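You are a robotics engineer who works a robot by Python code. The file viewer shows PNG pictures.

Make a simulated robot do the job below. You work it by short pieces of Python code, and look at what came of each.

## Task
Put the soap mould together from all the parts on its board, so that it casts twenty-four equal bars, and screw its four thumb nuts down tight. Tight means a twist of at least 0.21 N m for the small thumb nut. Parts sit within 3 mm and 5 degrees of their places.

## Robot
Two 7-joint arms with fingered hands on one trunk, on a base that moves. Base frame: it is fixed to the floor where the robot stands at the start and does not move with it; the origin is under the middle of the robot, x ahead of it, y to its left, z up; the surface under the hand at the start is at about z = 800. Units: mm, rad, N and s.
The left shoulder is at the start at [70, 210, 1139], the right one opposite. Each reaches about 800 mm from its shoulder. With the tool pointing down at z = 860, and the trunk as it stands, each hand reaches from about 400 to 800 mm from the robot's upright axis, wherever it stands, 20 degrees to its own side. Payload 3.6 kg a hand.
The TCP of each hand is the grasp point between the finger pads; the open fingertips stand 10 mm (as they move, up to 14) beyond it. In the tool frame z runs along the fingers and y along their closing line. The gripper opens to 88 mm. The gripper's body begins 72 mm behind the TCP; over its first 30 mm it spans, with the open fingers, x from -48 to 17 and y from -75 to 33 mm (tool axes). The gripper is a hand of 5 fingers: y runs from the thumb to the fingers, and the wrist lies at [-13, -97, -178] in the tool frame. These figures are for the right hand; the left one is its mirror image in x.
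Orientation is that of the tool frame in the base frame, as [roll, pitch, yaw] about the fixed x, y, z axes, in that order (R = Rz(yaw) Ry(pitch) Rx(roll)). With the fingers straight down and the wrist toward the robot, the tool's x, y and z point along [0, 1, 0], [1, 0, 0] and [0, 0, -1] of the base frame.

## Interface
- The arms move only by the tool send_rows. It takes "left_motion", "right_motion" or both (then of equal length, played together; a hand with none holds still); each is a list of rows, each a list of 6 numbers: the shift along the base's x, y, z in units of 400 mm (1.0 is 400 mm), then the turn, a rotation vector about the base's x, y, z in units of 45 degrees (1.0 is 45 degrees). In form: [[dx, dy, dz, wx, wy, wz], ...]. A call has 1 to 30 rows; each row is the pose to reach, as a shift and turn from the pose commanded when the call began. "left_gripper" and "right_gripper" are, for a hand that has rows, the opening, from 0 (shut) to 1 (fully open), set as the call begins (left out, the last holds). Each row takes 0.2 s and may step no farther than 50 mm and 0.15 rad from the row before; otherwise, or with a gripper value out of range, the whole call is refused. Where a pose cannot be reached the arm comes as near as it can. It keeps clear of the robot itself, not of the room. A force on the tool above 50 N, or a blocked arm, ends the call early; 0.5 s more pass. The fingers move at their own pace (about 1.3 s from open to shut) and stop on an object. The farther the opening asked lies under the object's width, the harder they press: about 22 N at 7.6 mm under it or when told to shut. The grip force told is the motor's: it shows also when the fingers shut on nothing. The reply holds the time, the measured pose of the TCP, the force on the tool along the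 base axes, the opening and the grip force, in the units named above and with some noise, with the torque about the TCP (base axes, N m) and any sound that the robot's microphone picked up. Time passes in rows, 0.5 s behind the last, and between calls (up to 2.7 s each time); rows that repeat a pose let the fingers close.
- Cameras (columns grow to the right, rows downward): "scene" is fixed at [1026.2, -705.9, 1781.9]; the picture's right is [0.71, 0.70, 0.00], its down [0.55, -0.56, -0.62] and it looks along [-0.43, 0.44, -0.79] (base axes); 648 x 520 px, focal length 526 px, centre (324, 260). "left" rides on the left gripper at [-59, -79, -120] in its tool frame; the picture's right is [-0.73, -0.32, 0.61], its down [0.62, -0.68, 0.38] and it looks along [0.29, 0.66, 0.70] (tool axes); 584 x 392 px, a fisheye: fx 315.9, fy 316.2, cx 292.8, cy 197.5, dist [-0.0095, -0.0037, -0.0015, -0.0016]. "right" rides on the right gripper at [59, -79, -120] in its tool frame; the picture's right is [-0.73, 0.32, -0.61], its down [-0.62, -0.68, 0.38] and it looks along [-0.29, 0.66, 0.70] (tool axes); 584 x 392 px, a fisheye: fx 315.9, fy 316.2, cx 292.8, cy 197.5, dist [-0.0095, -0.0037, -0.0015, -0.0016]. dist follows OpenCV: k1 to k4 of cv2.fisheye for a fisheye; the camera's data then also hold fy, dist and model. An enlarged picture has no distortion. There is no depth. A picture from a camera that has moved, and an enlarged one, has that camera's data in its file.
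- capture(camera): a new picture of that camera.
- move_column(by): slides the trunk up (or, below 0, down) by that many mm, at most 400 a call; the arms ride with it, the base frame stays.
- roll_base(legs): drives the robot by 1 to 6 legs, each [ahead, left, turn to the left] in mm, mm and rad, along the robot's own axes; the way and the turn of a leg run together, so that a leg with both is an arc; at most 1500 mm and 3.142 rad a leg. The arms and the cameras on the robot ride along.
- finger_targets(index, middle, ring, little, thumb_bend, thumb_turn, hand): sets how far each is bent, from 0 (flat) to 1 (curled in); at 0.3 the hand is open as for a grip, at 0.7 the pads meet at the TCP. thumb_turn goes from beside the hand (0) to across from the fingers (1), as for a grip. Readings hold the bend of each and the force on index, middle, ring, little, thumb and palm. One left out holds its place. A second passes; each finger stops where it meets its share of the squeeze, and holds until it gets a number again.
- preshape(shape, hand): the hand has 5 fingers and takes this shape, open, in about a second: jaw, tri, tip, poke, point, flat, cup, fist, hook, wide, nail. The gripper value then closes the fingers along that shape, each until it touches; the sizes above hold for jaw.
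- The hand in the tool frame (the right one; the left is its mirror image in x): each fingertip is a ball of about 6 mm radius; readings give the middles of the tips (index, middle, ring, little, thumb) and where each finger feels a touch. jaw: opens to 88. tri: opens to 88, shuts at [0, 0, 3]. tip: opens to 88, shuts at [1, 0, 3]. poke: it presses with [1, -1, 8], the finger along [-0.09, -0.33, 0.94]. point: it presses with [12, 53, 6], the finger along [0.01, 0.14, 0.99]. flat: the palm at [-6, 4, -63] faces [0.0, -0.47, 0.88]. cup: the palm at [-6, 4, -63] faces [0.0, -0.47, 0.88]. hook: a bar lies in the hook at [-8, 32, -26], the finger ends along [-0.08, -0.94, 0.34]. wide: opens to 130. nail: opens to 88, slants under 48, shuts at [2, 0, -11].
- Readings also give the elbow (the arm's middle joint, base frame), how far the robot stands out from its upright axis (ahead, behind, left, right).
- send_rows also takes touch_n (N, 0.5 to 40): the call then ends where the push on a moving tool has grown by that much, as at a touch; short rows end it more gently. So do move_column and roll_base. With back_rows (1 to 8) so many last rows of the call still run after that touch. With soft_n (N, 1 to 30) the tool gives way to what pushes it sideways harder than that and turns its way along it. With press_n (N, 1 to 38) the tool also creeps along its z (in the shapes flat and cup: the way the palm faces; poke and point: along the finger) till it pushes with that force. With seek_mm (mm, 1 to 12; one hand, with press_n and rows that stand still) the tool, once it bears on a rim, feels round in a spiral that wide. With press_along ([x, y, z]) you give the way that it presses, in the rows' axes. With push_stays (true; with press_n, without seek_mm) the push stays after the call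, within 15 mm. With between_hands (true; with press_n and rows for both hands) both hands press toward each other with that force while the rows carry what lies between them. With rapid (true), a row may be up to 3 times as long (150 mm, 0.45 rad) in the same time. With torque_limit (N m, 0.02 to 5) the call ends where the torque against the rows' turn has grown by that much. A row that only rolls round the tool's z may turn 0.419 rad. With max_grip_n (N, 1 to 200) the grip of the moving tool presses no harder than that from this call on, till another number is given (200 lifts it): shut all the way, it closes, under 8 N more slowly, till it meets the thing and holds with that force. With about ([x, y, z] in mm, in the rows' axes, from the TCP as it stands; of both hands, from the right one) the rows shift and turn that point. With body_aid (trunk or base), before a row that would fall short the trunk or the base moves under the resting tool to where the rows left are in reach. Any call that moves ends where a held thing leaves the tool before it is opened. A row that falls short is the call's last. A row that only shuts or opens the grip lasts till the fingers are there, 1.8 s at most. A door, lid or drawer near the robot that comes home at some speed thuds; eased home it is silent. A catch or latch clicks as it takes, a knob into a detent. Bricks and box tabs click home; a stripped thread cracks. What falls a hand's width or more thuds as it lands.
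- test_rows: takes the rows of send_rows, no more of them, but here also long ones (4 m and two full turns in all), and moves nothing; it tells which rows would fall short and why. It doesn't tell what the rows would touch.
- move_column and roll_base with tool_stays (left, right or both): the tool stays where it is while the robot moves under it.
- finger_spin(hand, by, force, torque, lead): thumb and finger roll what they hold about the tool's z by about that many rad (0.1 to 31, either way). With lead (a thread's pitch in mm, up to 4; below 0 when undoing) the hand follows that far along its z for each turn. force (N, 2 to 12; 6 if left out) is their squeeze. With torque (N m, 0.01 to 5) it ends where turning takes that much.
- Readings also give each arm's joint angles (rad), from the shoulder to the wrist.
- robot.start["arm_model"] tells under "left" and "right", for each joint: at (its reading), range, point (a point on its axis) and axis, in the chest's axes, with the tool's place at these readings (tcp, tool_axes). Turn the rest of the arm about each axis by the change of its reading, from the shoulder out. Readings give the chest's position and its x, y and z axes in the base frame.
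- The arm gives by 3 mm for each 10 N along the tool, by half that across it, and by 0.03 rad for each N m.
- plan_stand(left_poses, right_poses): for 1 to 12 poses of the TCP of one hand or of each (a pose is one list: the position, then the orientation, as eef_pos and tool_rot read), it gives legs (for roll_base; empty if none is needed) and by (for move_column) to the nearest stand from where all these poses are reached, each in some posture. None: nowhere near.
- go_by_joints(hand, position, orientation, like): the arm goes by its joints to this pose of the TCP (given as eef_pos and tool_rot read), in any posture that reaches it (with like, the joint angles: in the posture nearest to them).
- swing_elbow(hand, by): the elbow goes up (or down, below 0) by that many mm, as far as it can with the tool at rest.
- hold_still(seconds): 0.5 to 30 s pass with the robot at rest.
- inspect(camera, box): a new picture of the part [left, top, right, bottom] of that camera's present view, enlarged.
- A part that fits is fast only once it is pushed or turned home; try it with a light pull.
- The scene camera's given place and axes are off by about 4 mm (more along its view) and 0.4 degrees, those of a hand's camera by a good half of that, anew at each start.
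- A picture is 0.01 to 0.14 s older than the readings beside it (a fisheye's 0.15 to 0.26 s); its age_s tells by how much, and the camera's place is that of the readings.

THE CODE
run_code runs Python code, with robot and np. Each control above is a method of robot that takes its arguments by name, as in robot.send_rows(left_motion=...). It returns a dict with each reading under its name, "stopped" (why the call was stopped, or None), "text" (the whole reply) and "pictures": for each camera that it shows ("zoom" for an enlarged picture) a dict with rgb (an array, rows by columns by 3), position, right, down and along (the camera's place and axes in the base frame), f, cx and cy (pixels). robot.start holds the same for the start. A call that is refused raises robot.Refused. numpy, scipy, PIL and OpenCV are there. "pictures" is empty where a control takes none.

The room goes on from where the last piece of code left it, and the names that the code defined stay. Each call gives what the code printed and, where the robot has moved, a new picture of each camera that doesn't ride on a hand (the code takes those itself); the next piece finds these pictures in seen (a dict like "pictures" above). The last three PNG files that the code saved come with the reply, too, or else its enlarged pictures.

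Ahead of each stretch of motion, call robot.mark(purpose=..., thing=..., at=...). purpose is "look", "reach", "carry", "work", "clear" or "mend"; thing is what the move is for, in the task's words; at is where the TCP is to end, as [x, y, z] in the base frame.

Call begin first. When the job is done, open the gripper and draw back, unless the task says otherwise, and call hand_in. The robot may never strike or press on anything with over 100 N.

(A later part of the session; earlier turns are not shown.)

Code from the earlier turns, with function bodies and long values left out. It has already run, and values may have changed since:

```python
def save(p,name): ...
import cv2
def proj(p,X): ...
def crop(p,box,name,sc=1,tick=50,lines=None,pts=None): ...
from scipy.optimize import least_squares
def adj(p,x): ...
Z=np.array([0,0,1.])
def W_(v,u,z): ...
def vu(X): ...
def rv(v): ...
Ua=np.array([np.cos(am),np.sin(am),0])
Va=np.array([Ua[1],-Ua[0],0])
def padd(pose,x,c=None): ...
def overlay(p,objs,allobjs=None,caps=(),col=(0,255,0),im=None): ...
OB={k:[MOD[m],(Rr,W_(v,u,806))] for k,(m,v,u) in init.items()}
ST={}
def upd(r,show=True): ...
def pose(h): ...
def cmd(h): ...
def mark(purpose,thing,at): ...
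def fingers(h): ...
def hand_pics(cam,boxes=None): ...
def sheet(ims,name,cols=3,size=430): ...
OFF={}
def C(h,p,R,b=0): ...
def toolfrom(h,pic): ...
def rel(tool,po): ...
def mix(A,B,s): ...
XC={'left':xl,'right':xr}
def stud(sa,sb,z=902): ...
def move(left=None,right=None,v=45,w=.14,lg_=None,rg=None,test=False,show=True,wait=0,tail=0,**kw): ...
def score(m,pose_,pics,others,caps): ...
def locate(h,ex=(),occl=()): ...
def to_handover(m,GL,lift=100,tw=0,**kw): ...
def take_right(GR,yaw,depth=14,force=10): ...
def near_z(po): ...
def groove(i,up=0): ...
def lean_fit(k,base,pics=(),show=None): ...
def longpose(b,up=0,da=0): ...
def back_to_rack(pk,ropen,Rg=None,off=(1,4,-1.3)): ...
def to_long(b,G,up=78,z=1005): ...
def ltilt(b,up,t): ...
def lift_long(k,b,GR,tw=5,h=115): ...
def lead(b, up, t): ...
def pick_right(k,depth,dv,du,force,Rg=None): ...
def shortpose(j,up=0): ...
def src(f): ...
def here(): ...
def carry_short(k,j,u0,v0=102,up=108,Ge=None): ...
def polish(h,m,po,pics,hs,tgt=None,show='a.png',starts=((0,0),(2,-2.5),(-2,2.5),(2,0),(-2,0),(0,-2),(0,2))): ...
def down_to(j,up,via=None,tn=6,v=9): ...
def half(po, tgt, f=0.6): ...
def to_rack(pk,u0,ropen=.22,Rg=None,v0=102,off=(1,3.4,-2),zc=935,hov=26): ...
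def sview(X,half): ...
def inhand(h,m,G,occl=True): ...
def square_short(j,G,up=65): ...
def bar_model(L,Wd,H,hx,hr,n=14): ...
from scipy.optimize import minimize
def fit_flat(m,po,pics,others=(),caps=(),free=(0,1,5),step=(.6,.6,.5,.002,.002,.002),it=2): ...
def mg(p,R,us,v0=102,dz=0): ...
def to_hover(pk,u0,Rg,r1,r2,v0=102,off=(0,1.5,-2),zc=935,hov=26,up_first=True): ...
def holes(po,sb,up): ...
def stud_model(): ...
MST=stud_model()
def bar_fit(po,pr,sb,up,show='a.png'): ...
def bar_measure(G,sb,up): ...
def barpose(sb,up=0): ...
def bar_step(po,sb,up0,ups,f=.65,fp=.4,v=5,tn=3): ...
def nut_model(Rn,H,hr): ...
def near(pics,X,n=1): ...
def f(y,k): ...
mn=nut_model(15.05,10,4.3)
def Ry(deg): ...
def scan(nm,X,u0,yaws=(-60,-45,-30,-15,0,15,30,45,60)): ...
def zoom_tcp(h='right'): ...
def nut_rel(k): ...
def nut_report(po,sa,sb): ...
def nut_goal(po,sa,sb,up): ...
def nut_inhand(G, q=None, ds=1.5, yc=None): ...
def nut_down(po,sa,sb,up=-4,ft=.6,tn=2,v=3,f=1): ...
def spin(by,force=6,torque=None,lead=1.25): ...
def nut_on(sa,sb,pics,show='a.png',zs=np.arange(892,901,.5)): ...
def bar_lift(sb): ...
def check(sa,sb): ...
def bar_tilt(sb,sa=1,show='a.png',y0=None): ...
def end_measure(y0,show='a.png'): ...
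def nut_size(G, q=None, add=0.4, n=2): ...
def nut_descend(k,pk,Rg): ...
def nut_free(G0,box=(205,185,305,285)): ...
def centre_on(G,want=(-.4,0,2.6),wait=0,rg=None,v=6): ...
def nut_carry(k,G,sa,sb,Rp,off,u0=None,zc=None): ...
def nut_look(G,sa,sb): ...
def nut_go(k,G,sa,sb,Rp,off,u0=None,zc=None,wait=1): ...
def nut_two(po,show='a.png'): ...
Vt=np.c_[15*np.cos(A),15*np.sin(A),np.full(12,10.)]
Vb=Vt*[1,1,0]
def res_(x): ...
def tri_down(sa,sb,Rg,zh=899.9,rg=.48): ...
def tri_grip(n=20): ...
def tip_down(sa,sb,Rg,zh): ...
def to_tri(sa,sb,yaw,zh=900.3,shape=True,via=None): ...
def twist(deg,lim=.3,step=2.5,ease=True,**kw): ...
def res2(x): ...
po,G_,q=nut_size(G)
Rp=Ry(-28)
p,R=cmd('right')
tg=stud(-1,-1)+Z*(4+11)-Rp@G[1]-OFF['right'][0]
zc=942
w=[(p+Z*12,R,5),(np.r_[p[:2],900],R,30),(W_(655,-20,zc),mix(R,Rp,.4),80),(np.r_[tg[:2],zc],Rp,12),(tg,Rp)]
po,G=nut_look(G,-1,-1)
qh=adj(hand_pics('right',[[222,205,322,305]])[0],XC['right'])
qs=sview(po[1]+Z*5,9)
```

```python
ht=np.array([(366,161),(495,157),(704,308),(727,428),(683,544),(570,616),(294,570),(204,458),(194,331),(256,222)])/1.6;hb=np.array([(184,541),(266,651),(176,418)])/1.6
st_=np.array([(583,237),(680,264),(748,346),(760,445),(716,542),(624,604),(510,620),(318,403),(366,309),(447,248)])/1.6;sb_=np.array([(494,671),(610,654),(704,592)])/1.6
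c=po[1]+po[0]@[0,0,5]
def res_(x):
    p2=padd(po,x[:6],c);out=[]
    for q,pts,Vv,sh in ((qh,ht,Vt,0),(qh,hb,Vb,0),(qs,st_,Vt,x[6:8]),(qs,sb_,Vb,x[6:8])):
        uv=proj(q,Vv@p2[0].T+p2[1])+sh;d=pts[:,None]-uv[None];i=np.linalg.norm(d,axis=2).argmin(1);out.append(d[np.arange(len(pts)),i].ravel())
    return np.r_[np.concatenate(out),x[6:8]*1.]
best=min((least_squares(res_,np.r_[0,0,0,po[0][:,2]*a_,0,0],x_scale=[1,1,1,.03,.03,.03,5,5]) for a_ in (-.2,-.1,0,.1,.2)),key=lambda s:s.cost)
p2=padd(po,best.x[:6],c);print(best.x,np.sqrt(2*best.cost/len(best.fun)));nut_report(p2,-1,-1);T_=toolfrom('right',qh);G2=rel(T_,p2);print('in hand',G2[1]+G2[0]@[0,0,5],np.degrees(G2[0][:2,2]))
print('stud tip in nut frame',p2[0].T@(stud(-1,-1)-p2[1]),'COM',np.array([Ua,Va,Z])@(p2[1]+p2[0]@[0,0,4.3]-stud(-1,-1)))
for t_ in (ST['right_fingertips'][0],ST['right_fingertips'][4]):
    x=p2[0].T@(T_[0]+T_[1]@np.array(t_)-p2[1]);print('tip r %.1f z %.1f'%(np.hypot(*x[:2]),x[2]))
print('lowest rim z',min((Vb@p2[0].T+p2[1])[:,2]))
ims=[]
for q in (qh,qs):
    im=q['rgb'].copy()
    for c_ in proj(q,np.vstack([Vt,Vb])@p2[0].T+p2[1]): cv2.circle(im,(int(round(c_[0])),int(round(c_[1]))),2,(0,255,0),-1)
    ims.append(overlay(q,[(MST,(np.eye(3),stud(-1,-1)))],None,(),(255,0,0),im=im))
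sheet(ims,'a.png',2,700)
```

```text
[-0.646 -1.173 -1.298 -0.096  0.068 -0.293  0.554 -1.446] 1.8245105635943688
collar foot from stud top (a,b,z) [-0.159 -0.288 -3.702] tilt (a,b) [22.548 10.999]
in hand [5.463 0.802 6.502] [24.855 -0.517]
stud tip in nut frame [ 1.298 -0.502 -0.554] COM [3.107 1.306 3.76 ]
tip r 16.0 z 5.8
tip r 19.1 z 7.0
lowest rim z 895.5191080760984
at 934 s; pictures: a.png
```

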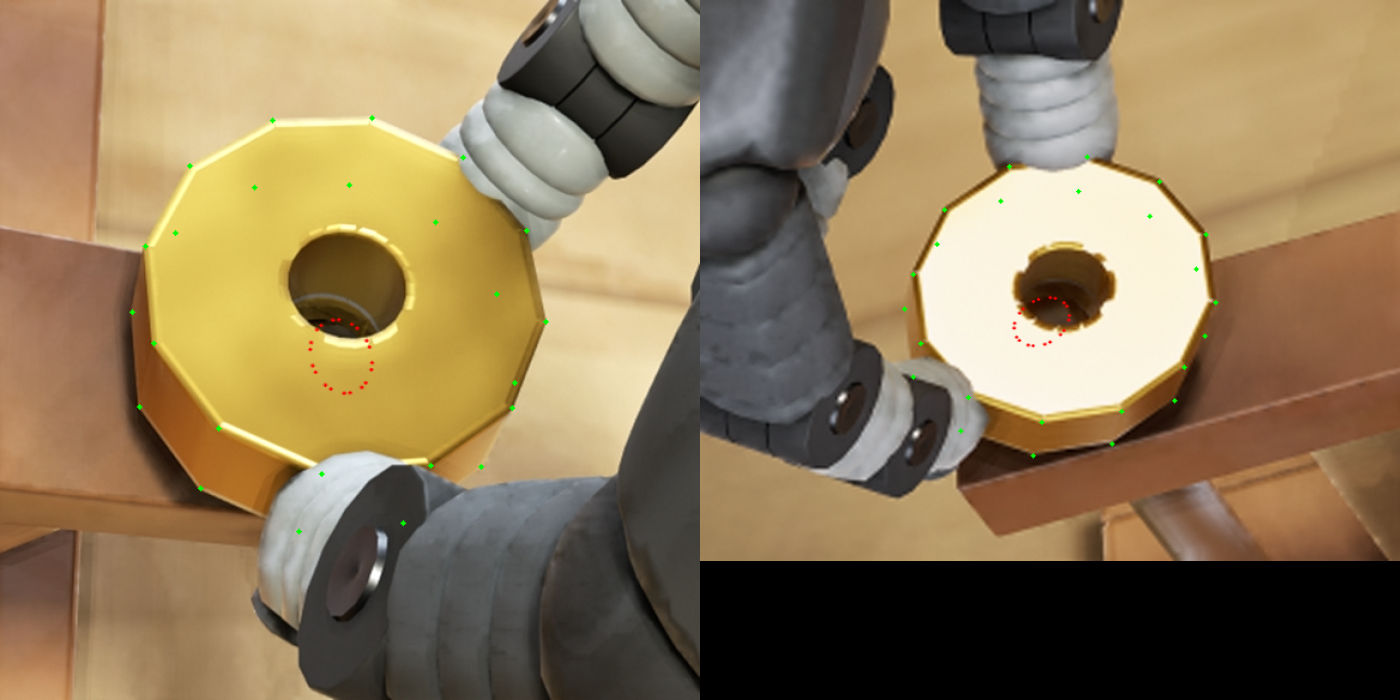

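```python
import inspect as _i
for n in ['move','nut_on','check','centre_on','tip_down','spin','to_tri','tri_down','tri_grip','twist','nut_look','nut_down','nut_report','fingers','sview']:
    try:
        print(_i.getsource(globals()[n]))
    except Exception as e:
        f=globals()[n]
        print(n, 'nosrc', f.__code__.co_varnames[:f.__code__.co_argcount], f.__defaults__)
print(pose('right')); print(cmd('right'))
print(fingers('right'))
print(ST.keys())
```

```text
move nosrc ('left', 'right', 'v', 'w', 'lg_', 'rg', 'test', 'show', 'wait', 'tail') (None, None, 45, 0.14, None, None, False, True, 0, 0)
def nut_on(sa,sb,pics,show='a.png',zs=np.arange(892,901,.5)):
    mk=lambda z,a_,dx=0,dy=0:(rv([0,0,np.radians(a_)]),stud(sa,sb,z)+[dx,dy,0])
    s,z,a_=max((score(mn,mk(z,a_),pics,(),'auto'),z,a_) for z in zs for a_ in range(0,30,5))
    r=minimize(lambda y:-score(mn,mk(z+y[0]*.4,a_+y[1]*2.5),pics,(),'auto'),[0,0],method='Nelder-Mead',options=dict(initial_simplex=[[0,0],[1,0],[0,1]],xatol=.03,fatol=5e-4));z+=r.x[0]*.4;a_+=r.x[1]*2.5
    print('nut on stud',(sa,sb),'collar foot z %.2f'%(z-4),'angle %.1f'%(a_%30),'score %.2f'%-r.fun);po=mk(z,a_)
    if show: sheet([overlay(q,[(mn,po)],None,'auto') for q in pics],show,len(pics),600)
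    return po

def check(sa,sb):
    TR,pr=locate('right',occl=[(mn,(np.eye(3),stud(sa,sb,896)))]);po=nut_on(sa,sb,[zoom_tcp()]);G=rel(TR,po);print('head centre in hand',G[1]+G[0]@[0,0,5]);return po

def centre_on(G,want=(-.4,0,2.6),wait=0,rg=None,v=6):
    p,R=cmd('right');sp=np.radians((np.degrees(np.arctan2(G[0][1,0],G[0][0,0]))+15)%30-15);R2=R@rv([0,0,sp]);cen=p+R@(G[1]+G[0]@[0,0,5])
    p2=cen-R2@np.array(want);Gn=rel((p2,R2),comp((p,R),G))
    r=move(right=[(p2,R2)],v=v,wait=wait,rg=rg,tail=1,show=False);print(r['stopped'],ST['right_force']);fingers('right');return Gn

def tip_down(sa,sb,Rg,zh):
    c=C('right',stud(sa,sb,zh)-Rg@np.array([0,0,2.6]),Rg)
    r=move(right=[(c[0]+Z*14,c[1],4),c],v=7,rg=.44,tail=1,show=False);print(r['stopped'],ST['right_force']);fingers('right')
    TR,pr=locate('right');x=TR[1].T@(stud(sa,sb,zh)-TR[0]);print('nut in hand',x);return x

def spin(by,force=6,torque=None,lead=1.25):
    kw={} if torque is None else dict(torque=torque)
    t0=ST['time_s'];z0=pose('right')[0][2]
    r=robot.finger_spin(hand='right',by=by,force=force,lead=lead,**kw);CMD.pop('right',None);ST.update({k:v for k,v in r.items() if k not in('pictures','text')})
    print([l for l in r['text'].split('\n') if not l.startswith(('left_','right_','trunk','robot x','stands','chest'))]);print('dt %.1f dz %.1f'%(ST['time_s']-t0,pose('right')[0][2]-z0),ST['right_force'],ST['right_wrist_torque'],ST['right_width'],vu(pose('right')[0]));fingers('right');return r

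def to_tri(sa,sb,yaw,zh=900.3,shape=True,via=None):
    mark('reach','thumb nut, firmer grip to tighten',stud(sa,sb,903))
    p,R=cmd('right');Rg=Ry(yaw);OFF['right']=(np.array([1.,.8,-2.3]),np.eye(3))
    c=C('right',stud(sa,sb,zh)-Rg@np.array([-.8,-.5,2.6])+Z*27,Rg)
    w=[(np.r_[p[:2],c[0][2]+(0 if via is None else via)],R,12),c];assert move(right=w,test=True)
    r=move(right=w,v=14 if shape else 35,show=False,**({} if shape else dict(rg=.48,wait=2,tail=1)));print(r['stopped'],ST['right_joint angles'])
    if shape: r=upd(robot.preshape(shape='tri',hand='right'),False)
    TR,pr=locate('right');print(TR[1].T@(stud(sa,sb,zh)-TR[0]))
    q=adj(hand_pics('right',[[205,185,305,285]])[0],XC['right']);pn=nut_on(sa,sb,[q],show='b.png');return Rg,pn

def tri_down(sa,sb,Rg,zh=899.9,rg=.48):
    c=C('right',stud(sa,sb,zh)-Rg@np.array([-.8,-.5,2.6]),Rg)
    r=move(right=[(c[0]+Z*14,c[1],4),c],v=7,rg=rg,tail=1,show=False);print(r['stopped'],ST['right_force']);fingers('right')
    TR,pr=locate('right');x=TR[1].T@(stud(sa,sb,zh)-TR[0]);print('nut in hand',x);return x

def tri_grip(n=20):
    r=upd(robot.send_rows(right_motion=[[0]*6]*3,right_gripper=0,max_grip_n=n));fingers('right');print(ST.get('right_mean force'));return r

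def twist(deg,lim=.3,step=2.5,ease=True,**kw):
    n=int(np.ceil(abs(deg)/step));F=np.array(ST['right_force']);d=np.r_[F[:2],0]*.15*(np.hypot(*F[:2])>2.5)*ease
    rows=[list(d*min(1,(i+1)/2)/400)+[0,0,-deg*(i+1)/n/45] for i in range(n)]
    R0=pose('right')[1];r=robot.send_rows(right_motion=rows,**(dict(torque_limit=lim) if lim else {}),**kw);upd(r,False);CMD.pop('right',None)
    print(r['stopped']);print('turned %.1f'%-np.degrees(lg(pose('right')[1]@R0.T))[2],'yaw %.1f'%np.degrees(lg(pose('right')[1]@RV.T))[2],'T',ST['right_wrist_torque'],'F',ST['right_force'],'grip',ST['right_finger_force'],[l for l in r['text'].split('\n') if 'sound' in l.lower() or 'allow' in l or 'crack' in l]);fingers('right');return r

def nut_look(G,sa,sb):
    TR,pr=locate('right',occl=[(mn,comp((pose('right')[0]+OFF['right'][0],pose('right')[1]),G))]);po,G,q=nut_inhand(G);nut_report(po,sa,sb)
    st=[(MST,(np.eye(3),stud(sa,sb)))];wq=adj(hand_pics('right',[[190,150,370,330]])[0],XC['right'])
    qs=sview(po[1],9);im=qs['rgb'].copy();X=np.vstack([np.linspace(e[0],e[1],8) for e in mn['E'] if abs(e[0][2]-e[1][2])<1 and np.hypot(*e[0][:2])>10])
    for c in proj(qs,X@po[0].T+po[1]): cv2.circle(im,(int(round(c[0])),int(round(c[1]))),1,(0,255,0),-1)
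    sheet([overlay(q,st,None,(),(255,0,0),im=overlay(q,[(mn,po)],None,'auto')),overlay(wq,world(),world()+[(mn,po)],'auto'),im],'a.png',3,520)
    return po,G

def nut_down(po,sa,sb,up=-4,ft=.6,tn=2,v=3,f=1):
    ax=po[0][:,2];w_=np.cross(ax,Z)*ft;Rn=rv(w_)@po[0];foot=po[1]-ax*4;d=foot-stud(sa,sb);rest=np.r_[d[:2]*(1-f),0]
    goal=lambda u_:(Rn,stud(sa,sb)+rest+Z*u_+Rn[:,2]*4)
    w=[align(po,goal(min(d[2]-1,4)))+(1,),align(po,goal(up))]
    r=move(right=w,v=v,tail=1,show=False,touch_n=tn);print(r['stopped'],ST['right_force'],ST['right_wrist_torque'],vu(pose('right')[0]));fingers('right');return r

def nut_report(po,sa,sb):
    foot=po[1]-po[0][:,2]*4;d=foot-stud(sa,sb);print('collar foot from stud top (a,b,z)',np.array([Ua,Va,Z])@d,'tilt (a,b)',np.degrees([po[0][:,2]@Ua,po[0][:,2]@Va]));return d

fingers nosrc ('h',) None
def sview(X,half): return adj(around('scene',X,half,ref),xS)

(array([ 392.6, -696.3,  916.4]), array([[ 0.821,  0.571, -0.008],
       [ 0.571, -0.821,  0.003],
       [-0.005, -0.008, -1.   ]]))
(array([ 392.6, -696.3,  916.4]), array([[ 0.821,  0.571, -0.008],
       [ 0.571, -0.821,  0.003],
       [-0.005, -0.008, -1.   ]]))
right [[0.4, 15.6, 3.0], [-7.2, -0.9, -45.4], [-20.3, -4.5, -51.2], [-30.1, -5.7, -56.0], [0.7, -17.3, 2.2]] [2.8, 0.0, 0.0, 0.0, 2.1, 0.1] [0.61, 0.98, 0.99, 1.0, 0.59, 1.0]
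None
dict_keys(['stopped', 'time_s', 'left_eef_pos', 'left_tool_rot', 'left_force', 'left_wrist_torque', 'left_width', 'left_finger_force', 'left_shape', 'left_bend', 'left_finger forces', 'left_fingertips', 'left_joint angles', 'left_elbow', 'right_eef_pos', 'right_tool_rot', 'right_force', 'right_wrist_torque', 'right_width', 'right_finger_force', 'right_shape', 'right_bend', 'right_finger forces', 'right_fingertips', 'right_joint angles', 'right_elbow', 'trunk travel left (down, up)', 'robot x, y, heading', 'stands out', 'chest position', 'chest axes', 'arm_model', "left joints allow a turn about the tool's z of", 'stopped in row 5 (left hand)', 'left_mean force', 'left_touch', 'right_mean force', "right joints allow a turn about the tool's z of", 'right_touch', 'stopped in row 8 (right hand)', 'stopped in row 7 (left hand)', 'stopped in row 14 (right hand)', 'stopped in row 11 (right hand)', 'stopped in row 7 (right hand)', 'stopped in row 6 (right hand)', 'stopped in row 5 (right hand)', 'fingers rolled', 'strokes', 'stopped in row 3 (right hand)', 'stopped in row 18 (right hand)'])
at 934 s; pictures: none, as the robot has not moved
```

```python
q1=zoom_tcp(); qs=sview(stud(-1,-1,902),14)
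wq=hand_pics('right',[[170,130,390,350]])[0]
sheet([q1['rgb'],wq['rgb'],qs['rgb']],'a.png',3,520)
print(p2,G2)
print(ST['right_force'],ST['right_wrist_torque'],ST['right_touch'],ST['right_width'])
print(OFF['right'])
```

```text
(array([[-0.351,  0.867,  0.354],
       [-0.854, -0.451,  0.258],
       [ 0.383, -0.212,  0.899]]), array([ 395.734, -696.017,  901.894])) (array([[-0.778,  0.454,  0.434],
       [ 0.5  ,  0.866, -0.009],
       [-0.38 ,  0.21 , -0.901]]), array([ 3.294,  0.847, 11.007]))
[-0.5, -1.4, -0.7] [-0.01, 0.02, -0.02] [[2.6, 13.5, 3.4], None, None, None, [1.5, -12.2, 2.6]] 22.2
(array([-0.016, -0.875, -3.485]), array([[ 1.   , -0.001, -0.005],
       [ 0.001,  1.   ,  0.006],
       [ 0.005, -0.006,  1.   ]]))
at 934 s; pictures: a.png
```

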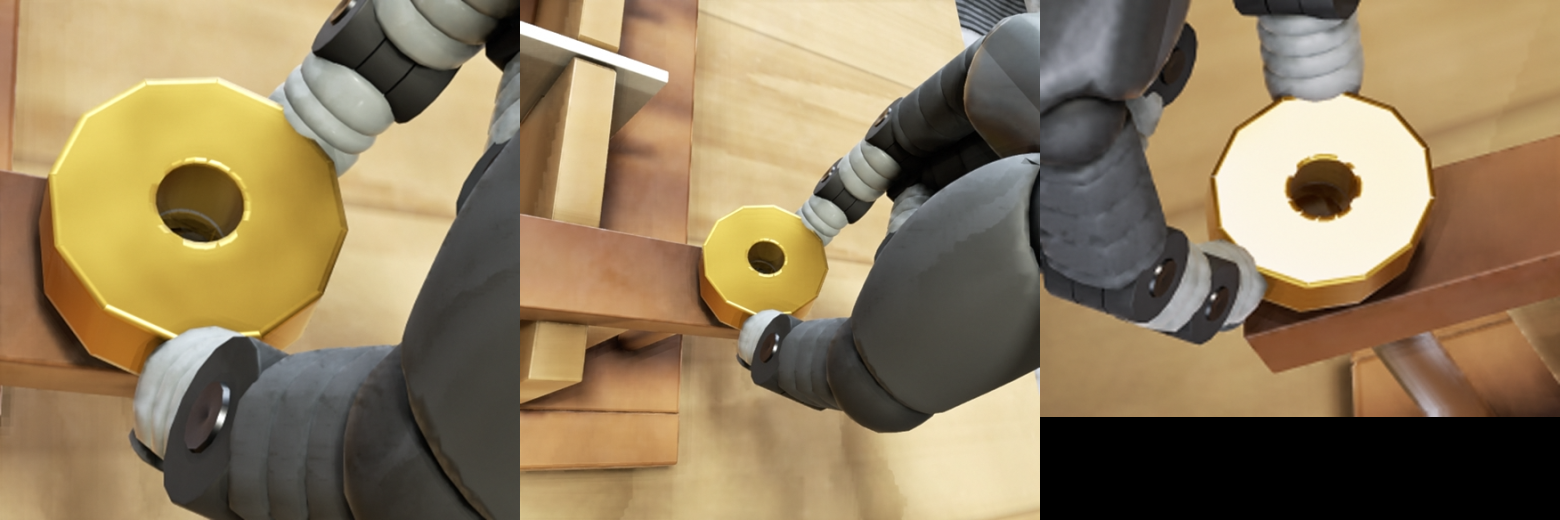

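```python
mark('mend','thumb nut: level it on its stud',pose('right')[0]+[-3.5,-2.5,-2])
p,R=cmd('right')
r=move(right=[(p+R@np.array([-4.3,0,1.6]),R)],v=1.2,tail=1,show=False,touch_n=4)
print(r['stopped'],ST['right_force'],ST['right_wrist_torque'],R.T@(pose('right')[0]-p));fingers('right');print(ST['right_touch'])
q1=zoom_tcp(); qs=sview(stud(-1,-1,902),14)
wq=hand_pics('right',[[170,130,390,350]])[0]
sheet([q1['rgb'],wq['rgb'],qs['rgb']],'a.png',3,520)
```

```text
None [-1.2, -1.2, -0.5] [-0.03, 0.0, 0.02] [-4.313  1.52   3.31 ]
right [[0.4, 15.6, 3.0], [-7.2, -0.9, -45.4], [-20.3, -4.5, -51.2], [-30.2, -6.0, -57.6], [0.5, -17.3, 3.3]] [2.7, 0.1, 0.0, 0.0, 2.8, 0.1] [0.6, 0.98, 0.99, 1.0, 0.61, 1.0]
[[1.2, 12.7, 3.8], None, None, None, [2.0, -12.9, 4.0]]
at 936 s; pictures: scene, a.png
```

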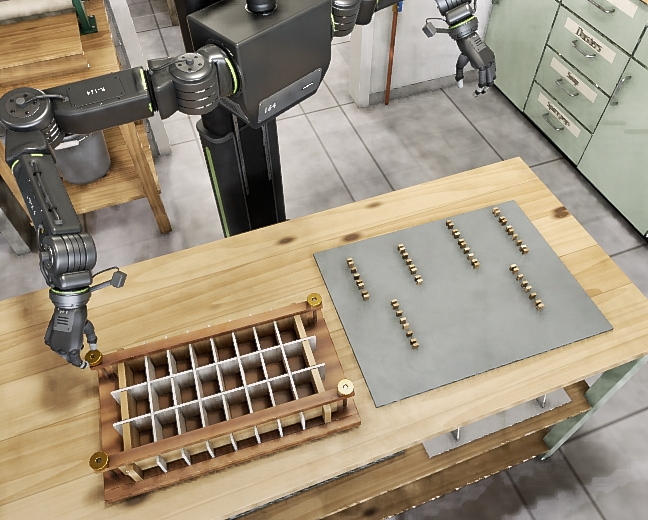

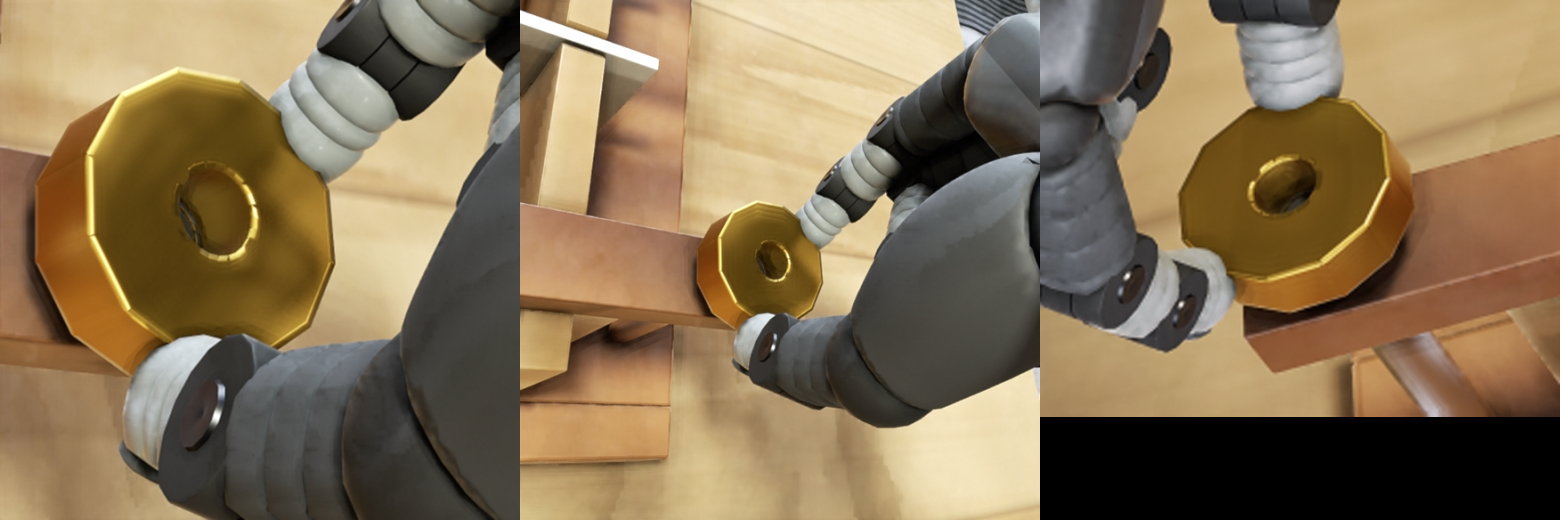

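```python
TR,pr=locate('right',occl=[(mn,(np.eye(3),stud(-1,-1,901)))])
q1=zoom_tcp(); qs=sview(stud(-1,-1,902),14)
def nutfit2(pics,po0,spins=(0,10,20)):
    best=None
    for sp in spins:
        base=(po0[0]@rv([0,0,np.radians(sp)]),po0[1]);c=base[1]+base[0]@[0,0,5]
        mk=lambda y:padd(base,np.r_[y[:3]*.6,y[3]*.04,y[4]*.04,y[5]*.05],c)
        y=np.zeros(6)
        for _ in range(3):
            r=minimize(lambda y:-score(mn,mk(y),pics,(),'auto'),y,method='Nelder-Mead',options=dict(initial_simplex=np.vstack([y,y+np.eye(6)]),xatol=.03,fatol=5e-4,maxfev=400));y=r.x
        print(sp,-r.fun,end=' ');nut_report(mk(y),-1,-1)
        if best is None or r.fun<best[0]: best=(r.fun,mk(y))
    return best[1]
po=nutfit2([q1,qs],(np.eye(3),stud(-1,-1,901)))
nut_report(po,-1,-1)
sheet([overlay(q,[(mn,po)],None,'auto') for q in (q1,qs)],'a.png',2,700)
```

```text
cam n 2335 med 0.12 [-0.83, -1.06, -3.89] [-0.17, -0.1, 0.1]
right true vu [ 662.083 -450.873  910.758] off [-0.029 -1.462 -4.063] [-0.215 -0.31   0.065]
0 1.8343614339828491 collar foot from stud top (a,b,z) [-0.111 -0.873 -6.328] tilt (a,b) [-1.607  2.207]
10 1.8375263214111328 collar foot from stud top (a,b,z) [-0.46  -0.721 -6.449] tilt (a,b) [0.421 1.179]
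20 1.8527382612228394 collar foot from stud top (a,b,z) [-0.288 -0.64  -6.395] tilt (a,b) [-0.918  0.902]
collar foot from stud top (a,b,z) [-0.288 -0.64  -6.395] tilt (a,b) [-0.918  0.902]
at 936 s; pictures: a.png
```

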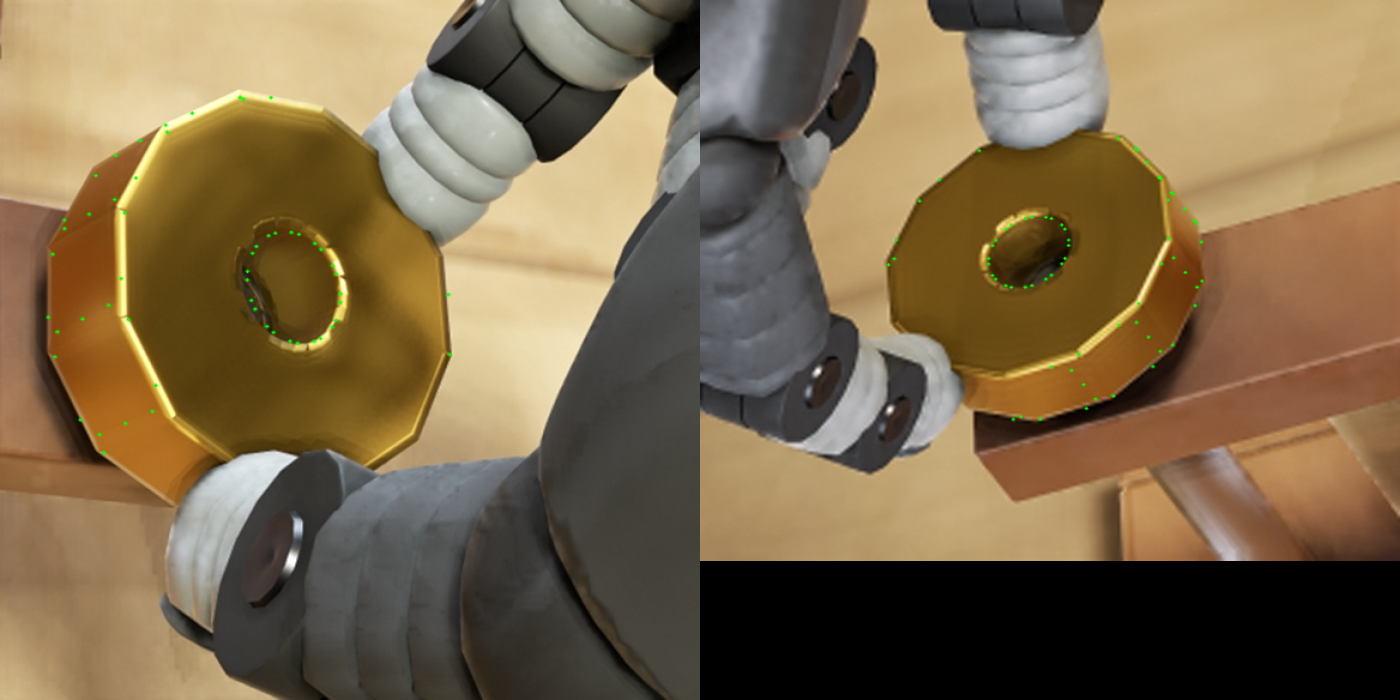

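```python
po=nut_on(-1,-1,[q1],show=None)
G=rel(TR,po);print('head centre in hand',G[1]+G[0]@[0,0,5], 'spin',(np.degrees(np.arctan2(G[0][1,0],G[0][0,0]))+15)%30-15)
mark('mend','thumb nut: centre the fingers on its head',stud(-1,-1,907))
p,R=cmd('right');cen=G[1]+G[0]@[0,0,5]
p2_=p+R@(cen-np.array([-.3,0,2.4]))
print(R.T@(p2_-p))
r=move(right=[(p2_,R)],v=3,wait=4,rg=.46,tail=1,show=False);print(r['stopped'],ST['right_force']);fingers('right')
po=check(-1,-1)
```

```text
nut on stud (-1, -1) collar foot z 895.79 angle 10.8 score 1.55
head centre in hand [6.438 0.624 5.947] spin -5.871046145974823
[6.738 0.624 3.547]
None [0.6, -0.5, 0.4]
right [[0.3, 25.8, 4.4], [-7.1, -2.6, -40.5], [-20.8, -5.9, -47.0], [-31.0, -6.7, -52.2], [0.2, -26.8, 3.4]] [0.1, 0.0, 0.0, 0.0, 0.1, 0.0] [0.51, 0.93, 0.95, 0.96, 0.53, 1.0]
cam n 2466 med 0.12 [-0.22, -1.82, -3.08] [-0.3, -0.2, 0.07]
right true vu [ 665.392 -445.273  907.657] off [ 1.4    0.205 -2.143] [-0.322 -0.288  0.07 ]
nut on stud (-1, -1) collar foot z 895.70 angle 3.3 score 1.68
head centre in hand [-0.066  0.369  2.961]
at 939 s; pictures: scene, a.png
```

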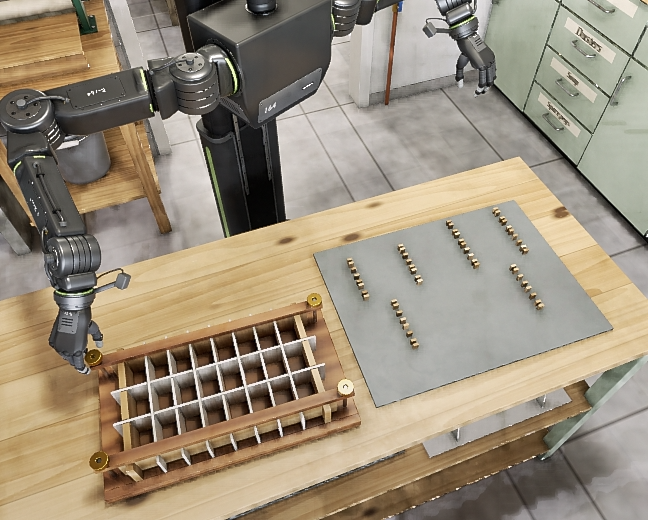

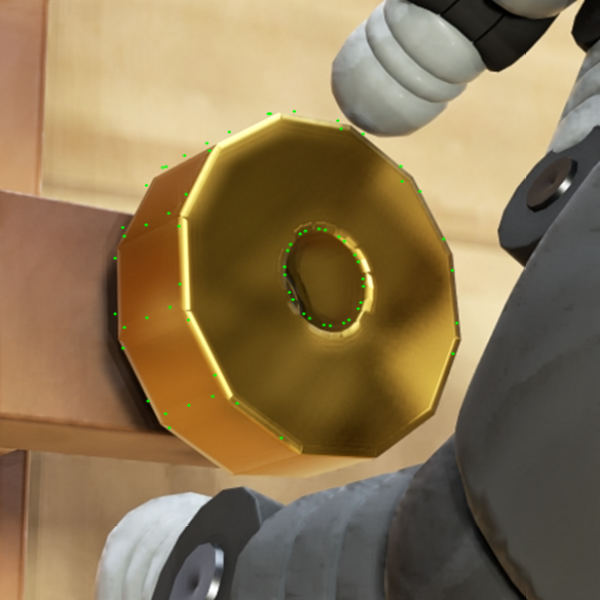

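```python
mark('work','thumb nut: run it down its stud',stud(-1,-1,903.5))
r=spin(19.5,6,.3)
po=check(-1,-1)
print(bar_lift(1) if False else '')
```

```text
['time_s: 1000.3', 'fingers rolled: 19.303', 'strokes: 30']
dt 61.6 dz -2.3 [-0.1, -0.7, -0.3] [0.04, -0.01, -0.01] 33.0 [ 664.589 -445.234  907.5  ]
right [[3.1, 23.0, 4.1], [-7.0, -1.7, -42.1], [-20.8, -6.1, -48.2], [-29.8, -5.9, -53.7], [-4.2, -23.6, 2.5]] [0.1, 0.0, 0.0, 0.0, 0.0, 0.0] [0.54, 0.95, 0.97, 0.98, 0.56, 1.0]
cam n 2382 med 0.12 [0.38, -0.91, -2.9] [-0.15, -0.13, 0.06]
right true vu [ 665.76  -444.869  903.669] off [ 1.21  -0.2   -3.831] [-0.283 -0.318  0.096]
nut on stud (-1, -1) collar foot z 890.94 angle 10.2 score 1.51
head centre in hand [-0.596  0.239  3.729]
at 1000 s; pictures: scene, a.png
```

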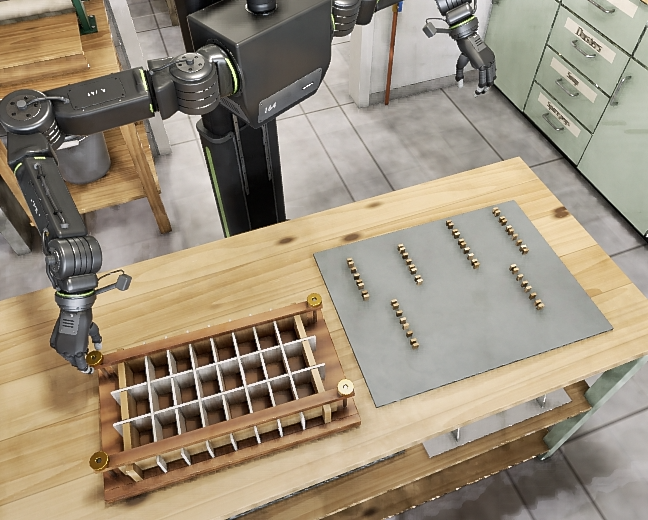

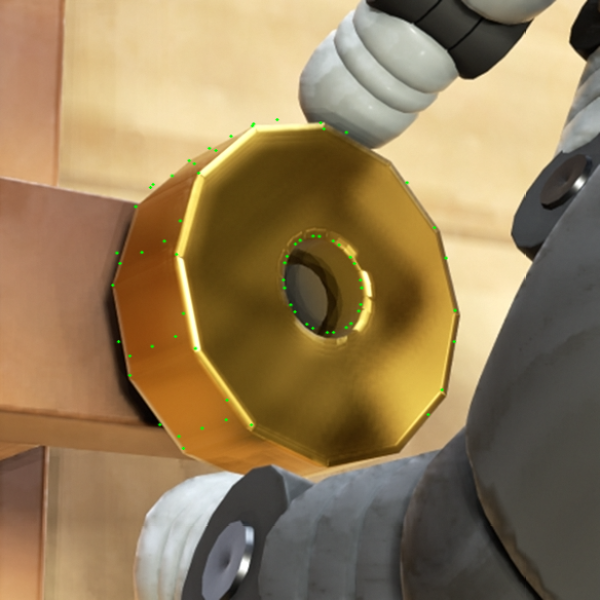

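```python
qs=sview(stud(-1,-1,898),14)
q1=zoom_tcp()
pn=nut_on(-1,-1,[qs],show=None,zs=np.arange(893,899,.5))
po=nutfit2([q1,qs],(np.eye(3),stud(-1,-1,895.5)))
qL=sview(stud(1,-1,898),14)
pl=nut_on(1,-1,[qL],show=None,zs=np.arange(893,899,.5))
sheet([overlay(q,[(mn,p_)],None,'auto') for q,p_ in ((q1,po),(qs,po),(qL,pl))],'a.png',3,520)
print(bar_lift(-1))
```

```text
nut on stud (-1, -1) collar foot z 891.65 angle 25.0 score 1.81
0 1.7377831935882568 collar foot from stud top (a,b,z) [ -0.394  -0.65  -11.163] tilt (a,b) [0.312 0.89 ]
10 1.8049647808074951 collar foot from stud top (a,b,z) [ -0.429  -0.585 -11.175] tilt (a,b) [0.381 0.675]
20 1.8046706914901733 collar foot from stud top (a,b,z) [ -0.46   -0.625 -11.205] tilt (a,b) [0.487 0.814]
nut on stud (1, -1) collar foot z 892.54 angle 21.3 score 2.28
bar -1 left/right end (score,dz,da,db) [[1.28, 2.0, 0.7, 0.0], [1.08, -0.5, -0.7, 0.0]]
None
at 1000 s; pictures: a.png
```

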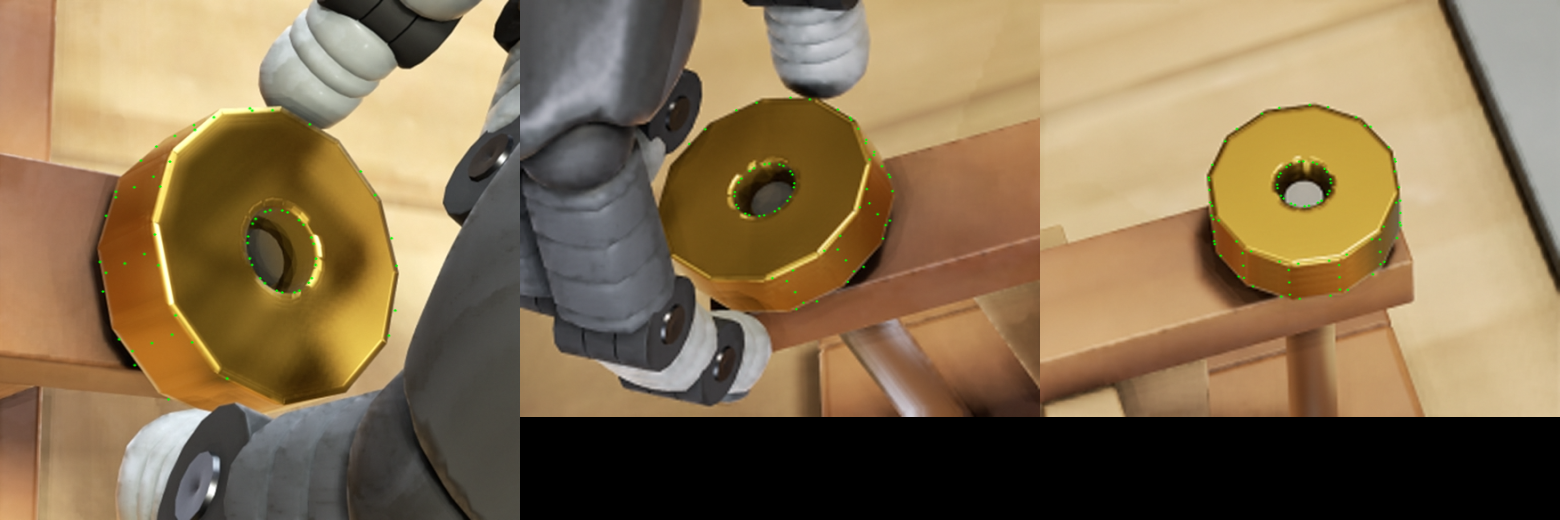

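```python
for s in ((1,1),(-1,1)):
    nut_on(*s,[sview(stud(*s,898),14)],show=None,zs=np.arange(893,899,.5))
mark('work','thumb nut: roll it down onto the bar',stud(-1,-1,903))
r=spin(3.0,6,.05)
po=check(-1,-1)
pn=nut_on(-1,-1,[sview(stud(-1,-1,898),14)],show=None,zs=np.arange(893,899,.5))
bar_lift(-1)
```

```text
nut on stud (1, 1) collar foot z 892.45 angle 22.0 score 2.37
nut on stud (-1, 1) collar foot z 891.66 angle 11.1 score 1.95
['time_s: 1009.6', 'fingers rolled: 2.007', 'strokes: 3', 'stopped: the twist at the wrist rose to the torque asked for']
dt 9.3 dz 0.0 [0.6, 0.9, -1.4] [-0.03, 0.02, 0.0] 27.3 [ 664.634 -445.324  907.5  ]
right [[0.6, 21.7, 3.8], [-7.3, -1.9, -43.4], [-20.5, -6.5, -49.0], [-29.8, -5.9, -53.7], [1.2, -22.6, 2.9]] [0.0, 0.0, 0.0, 0.1, 0.0, 0.0] [0.55, 0.95, 0.97, 0.98, 0.57, 1.0]
cam n 2371 med 0.12 [0.27, -0.89, -2.95] [-0.16, -0.12, 0.06]
right true vu [ 665.653 -444.941  903.646] off [ 1.083 -0.116 -3.854] [-0.3   -0.308  0.099]
nut on stud (-1, -1) collar foot z 890.68 angle 8.1 score 1.64
head centre in hand [-0.48   0.298  3.968]
nut on stud (-1, -1) collar foot z 891.35 angle 11.5 score 1.88
bar -1 left/right end (score,dz,da,db) [[1.26, 2.0, 0.7, 0.0], [1.17, 0.5, -0.7, 0.7]]
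at 1010 s; pictures: scene, a.png
```

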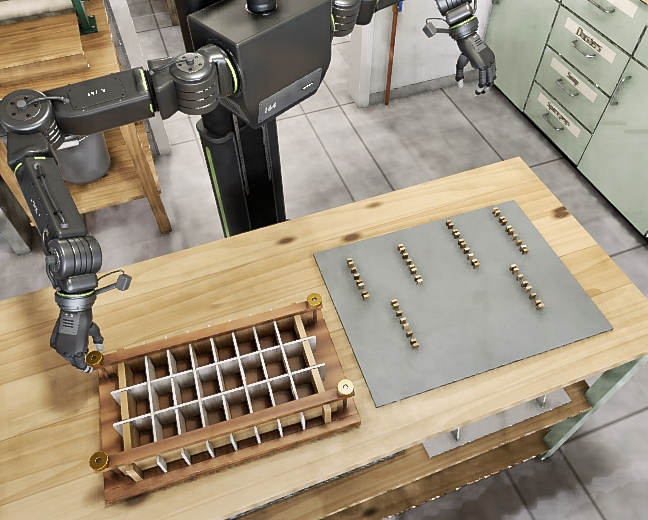

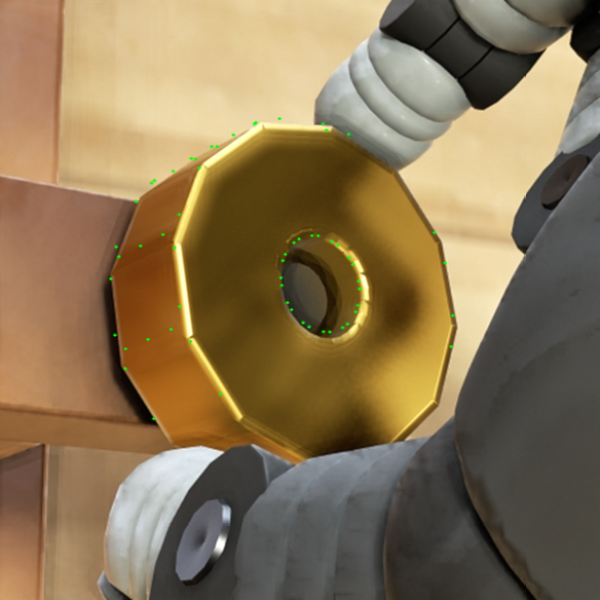

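```python
Rg,pn=to_tri(-1,-1,10,zh=899.9)
```

```text
8 rows: ['every row is in reach']
None [1.541, 2.053, -1.714, 1.585, 1.742, -0.761, -0.257]
cam n 3040 med 0.12 [-1.17, -0.62, -3.77] [-0.13, -0.18, 0.12]
right true vu [ 666.781 -445.317  927.465] off [ 1.365 -0.138 -4.335] [-0.05  -0.738  0.082]
[-0.083 -1.466 27.549]
nut on stud (-1, -1) collar foot z 890.54 angle 8.9 score 2.42
at 1014 s; pictures: scene, b.png
```

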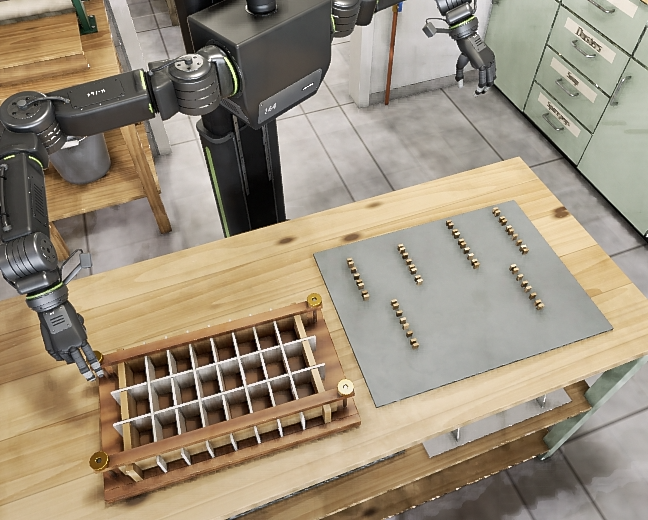

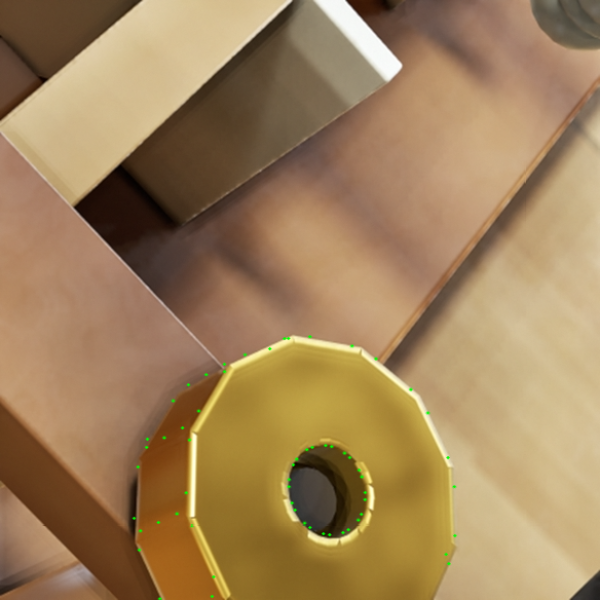

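```python
x=tri_down(-1,-1,Rg,899.7)
q1=zoom_tcp();save(q1['rgb'],'a.png') if False else sheet([q1['rgb'],hand_pics('right',[[170,130,390,350]])[0]['rgb']],'a.png',2,600)
```

```text
None [0.6, 0.2, -0.1]
right [[6.7, 27.5, 3.3], [-8.1, 26.6, 2.8], [-20.1, -6.1, -47.0], [-30.8, -6.8, -52.5], [-0.2, -27.2, 2.8]] [0.0, 0.0, 0.0, 0.0, 0.0, 0.0] [0.51, 0.51, 0.95, 0.96, 0.51, 1.0]
cam n 2363 med 0.10 [-0.31, 0.42, -2.6] [-0.22, -0.19, 0.18]
right true vu [ 665.848 -444.491  903.36 ] off [ 1.268  0.08  -3.274] [ 0.271 -0.548  0.103]
nut in hand [-0.997 -0.327  3.657]
at 1018 s; pictures: scene, a.png
```

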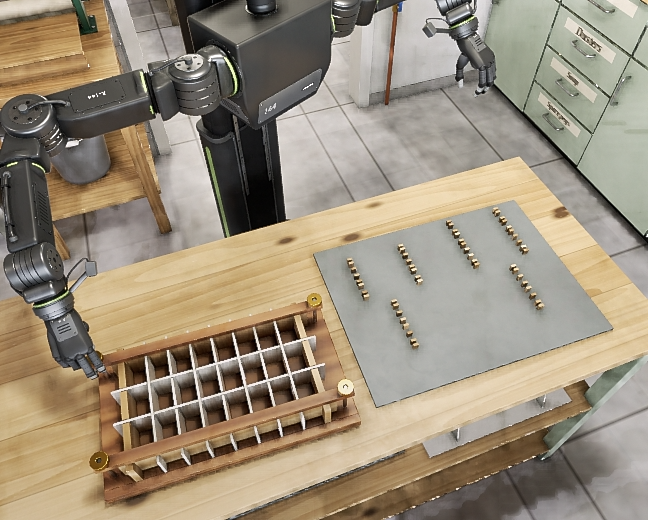

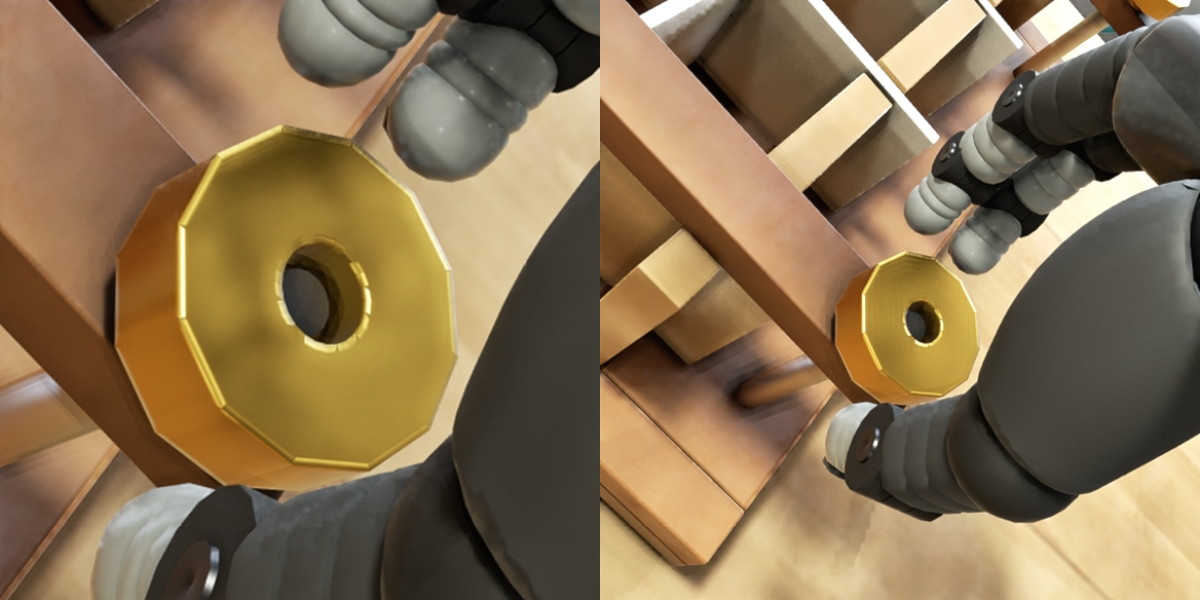

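```python
mark('work','thumb nut: screw it tight',stud(-1,-1,903))
tri_grip(26)
r=twist(80,lim=.3,step=3)
```

```text
t 1019.9 stop None
 l vu [ 334.575  467.261 1061.2  ] F [0.0, -0.4, 0.2] T [0.01, 0.0, -0.01] w 33.0 g 0.1
 r vu [ 665.974 -444.65   905.3  ] F [-1.4, -0.8, -0.9] T [-0.01, -0.01, -0.01] w 18.6 g 15.9
right [[7.9, 14.6, 3.6], [-6.8, 14.6, 2.6], [-20.2, -6.5, -53.1], [-29.5, -6.4, -57.5], [-1.3, -19.0, 3.0]] [8.1, 7.6, 0.0, 0.1, 15.1, 0.0] [0.62, 0.62, 1.0, 1.0, 0.6, 1.0]
[-0.41, -0.5, 0.16]
None
turned 79.5 yaw -69.5 T [-0.06, 0.0, 0.31] F [7.2, -1.6, -0.6] grip 22.1 ["right joints allow a turn about the tool's z of: [0.175, -1.047]"]
right [[6.9, 13.0, 2.5], [-7.3, 16.6, 3.9], [-21.4, -3.8, -54.5], [-31.4, -4.0, -59.7], [-1.6, -17.5, 1.5]] [12.0, 14.2, 0.0, 0.1, 20.3, 0.0] [0.64, 0.6, 1.0, 1.0, 0.6, 1.0]
at 1028 s; pictures: scene
```

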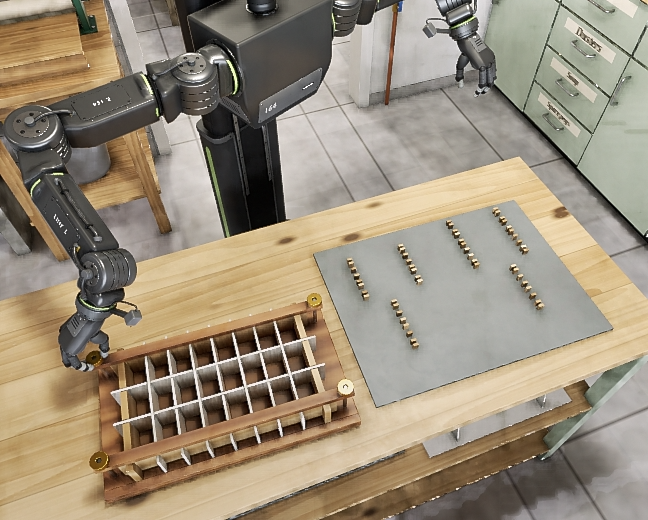

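```python
r=robot.capture(camera='right');print(r['text'][:1500])
q1=zoom_tcp()
sheet([q1['rgb'],sview(stud(-1,-1,898),14)['rgb']],'a.png',2,600)
bar_lift(-1)
nut_on(1,-1,[sview(stud(1,-1,898),14)],show=None,zs=np.arange(893,899,.5))
```

```text
taken
bar -1 left/right end (score,dz,da,db) [[1.24, 2.0, 0.7, 0.0], [1.04, 0.5, -0.7, 0.7]]
nut on stud (1, -1) collar foot z 892.56 angle 21.4 score 2.27
at 1028 s; pictures: a.png
```

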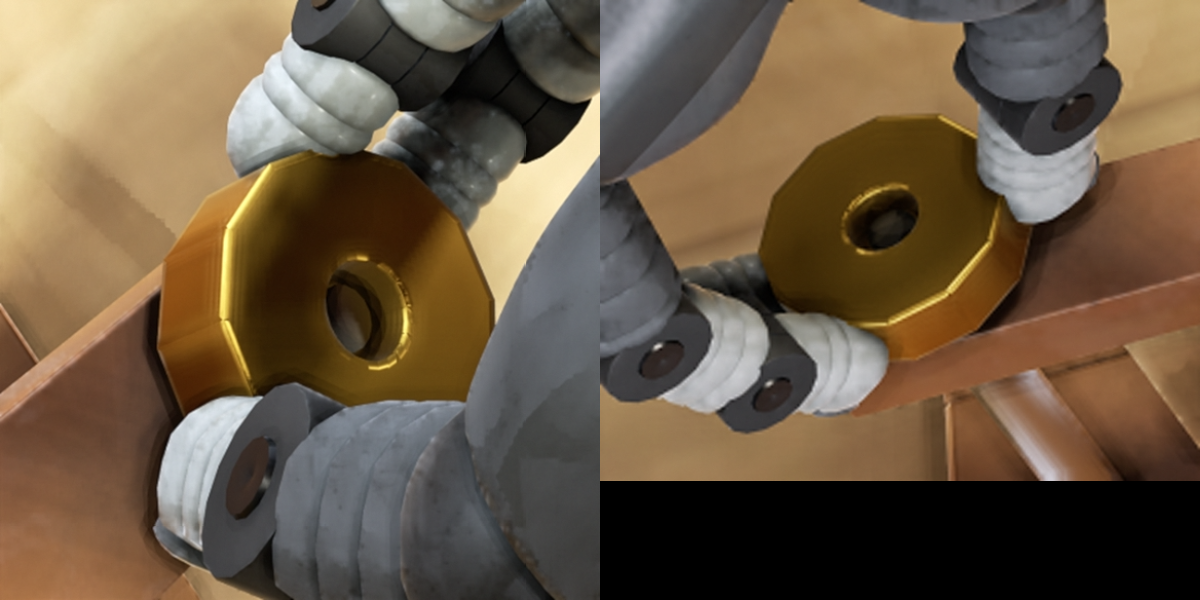

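```python
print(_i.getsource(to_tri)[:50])
p,R=cmd('right');Rg=Ry(50);zh=900.6
OFF['right']=(np.array([1.,.8,-2.3]),np.eye(3))
c=C('right',stud(1,-1,zh)-Rg@np.array([-.8,-.5,2.6])+Z*27,Rg)
w=[(np.r_[p[:2],c[0][2]+10],R,12),c]
print(move(right=w,test=True))
print(vu(c[0]),here())
```

```text
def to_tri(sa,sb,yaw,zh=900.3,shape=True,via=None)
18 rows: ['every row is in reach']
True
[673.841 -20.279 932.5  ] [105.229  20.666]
at 1028 s; pictures: scene
```

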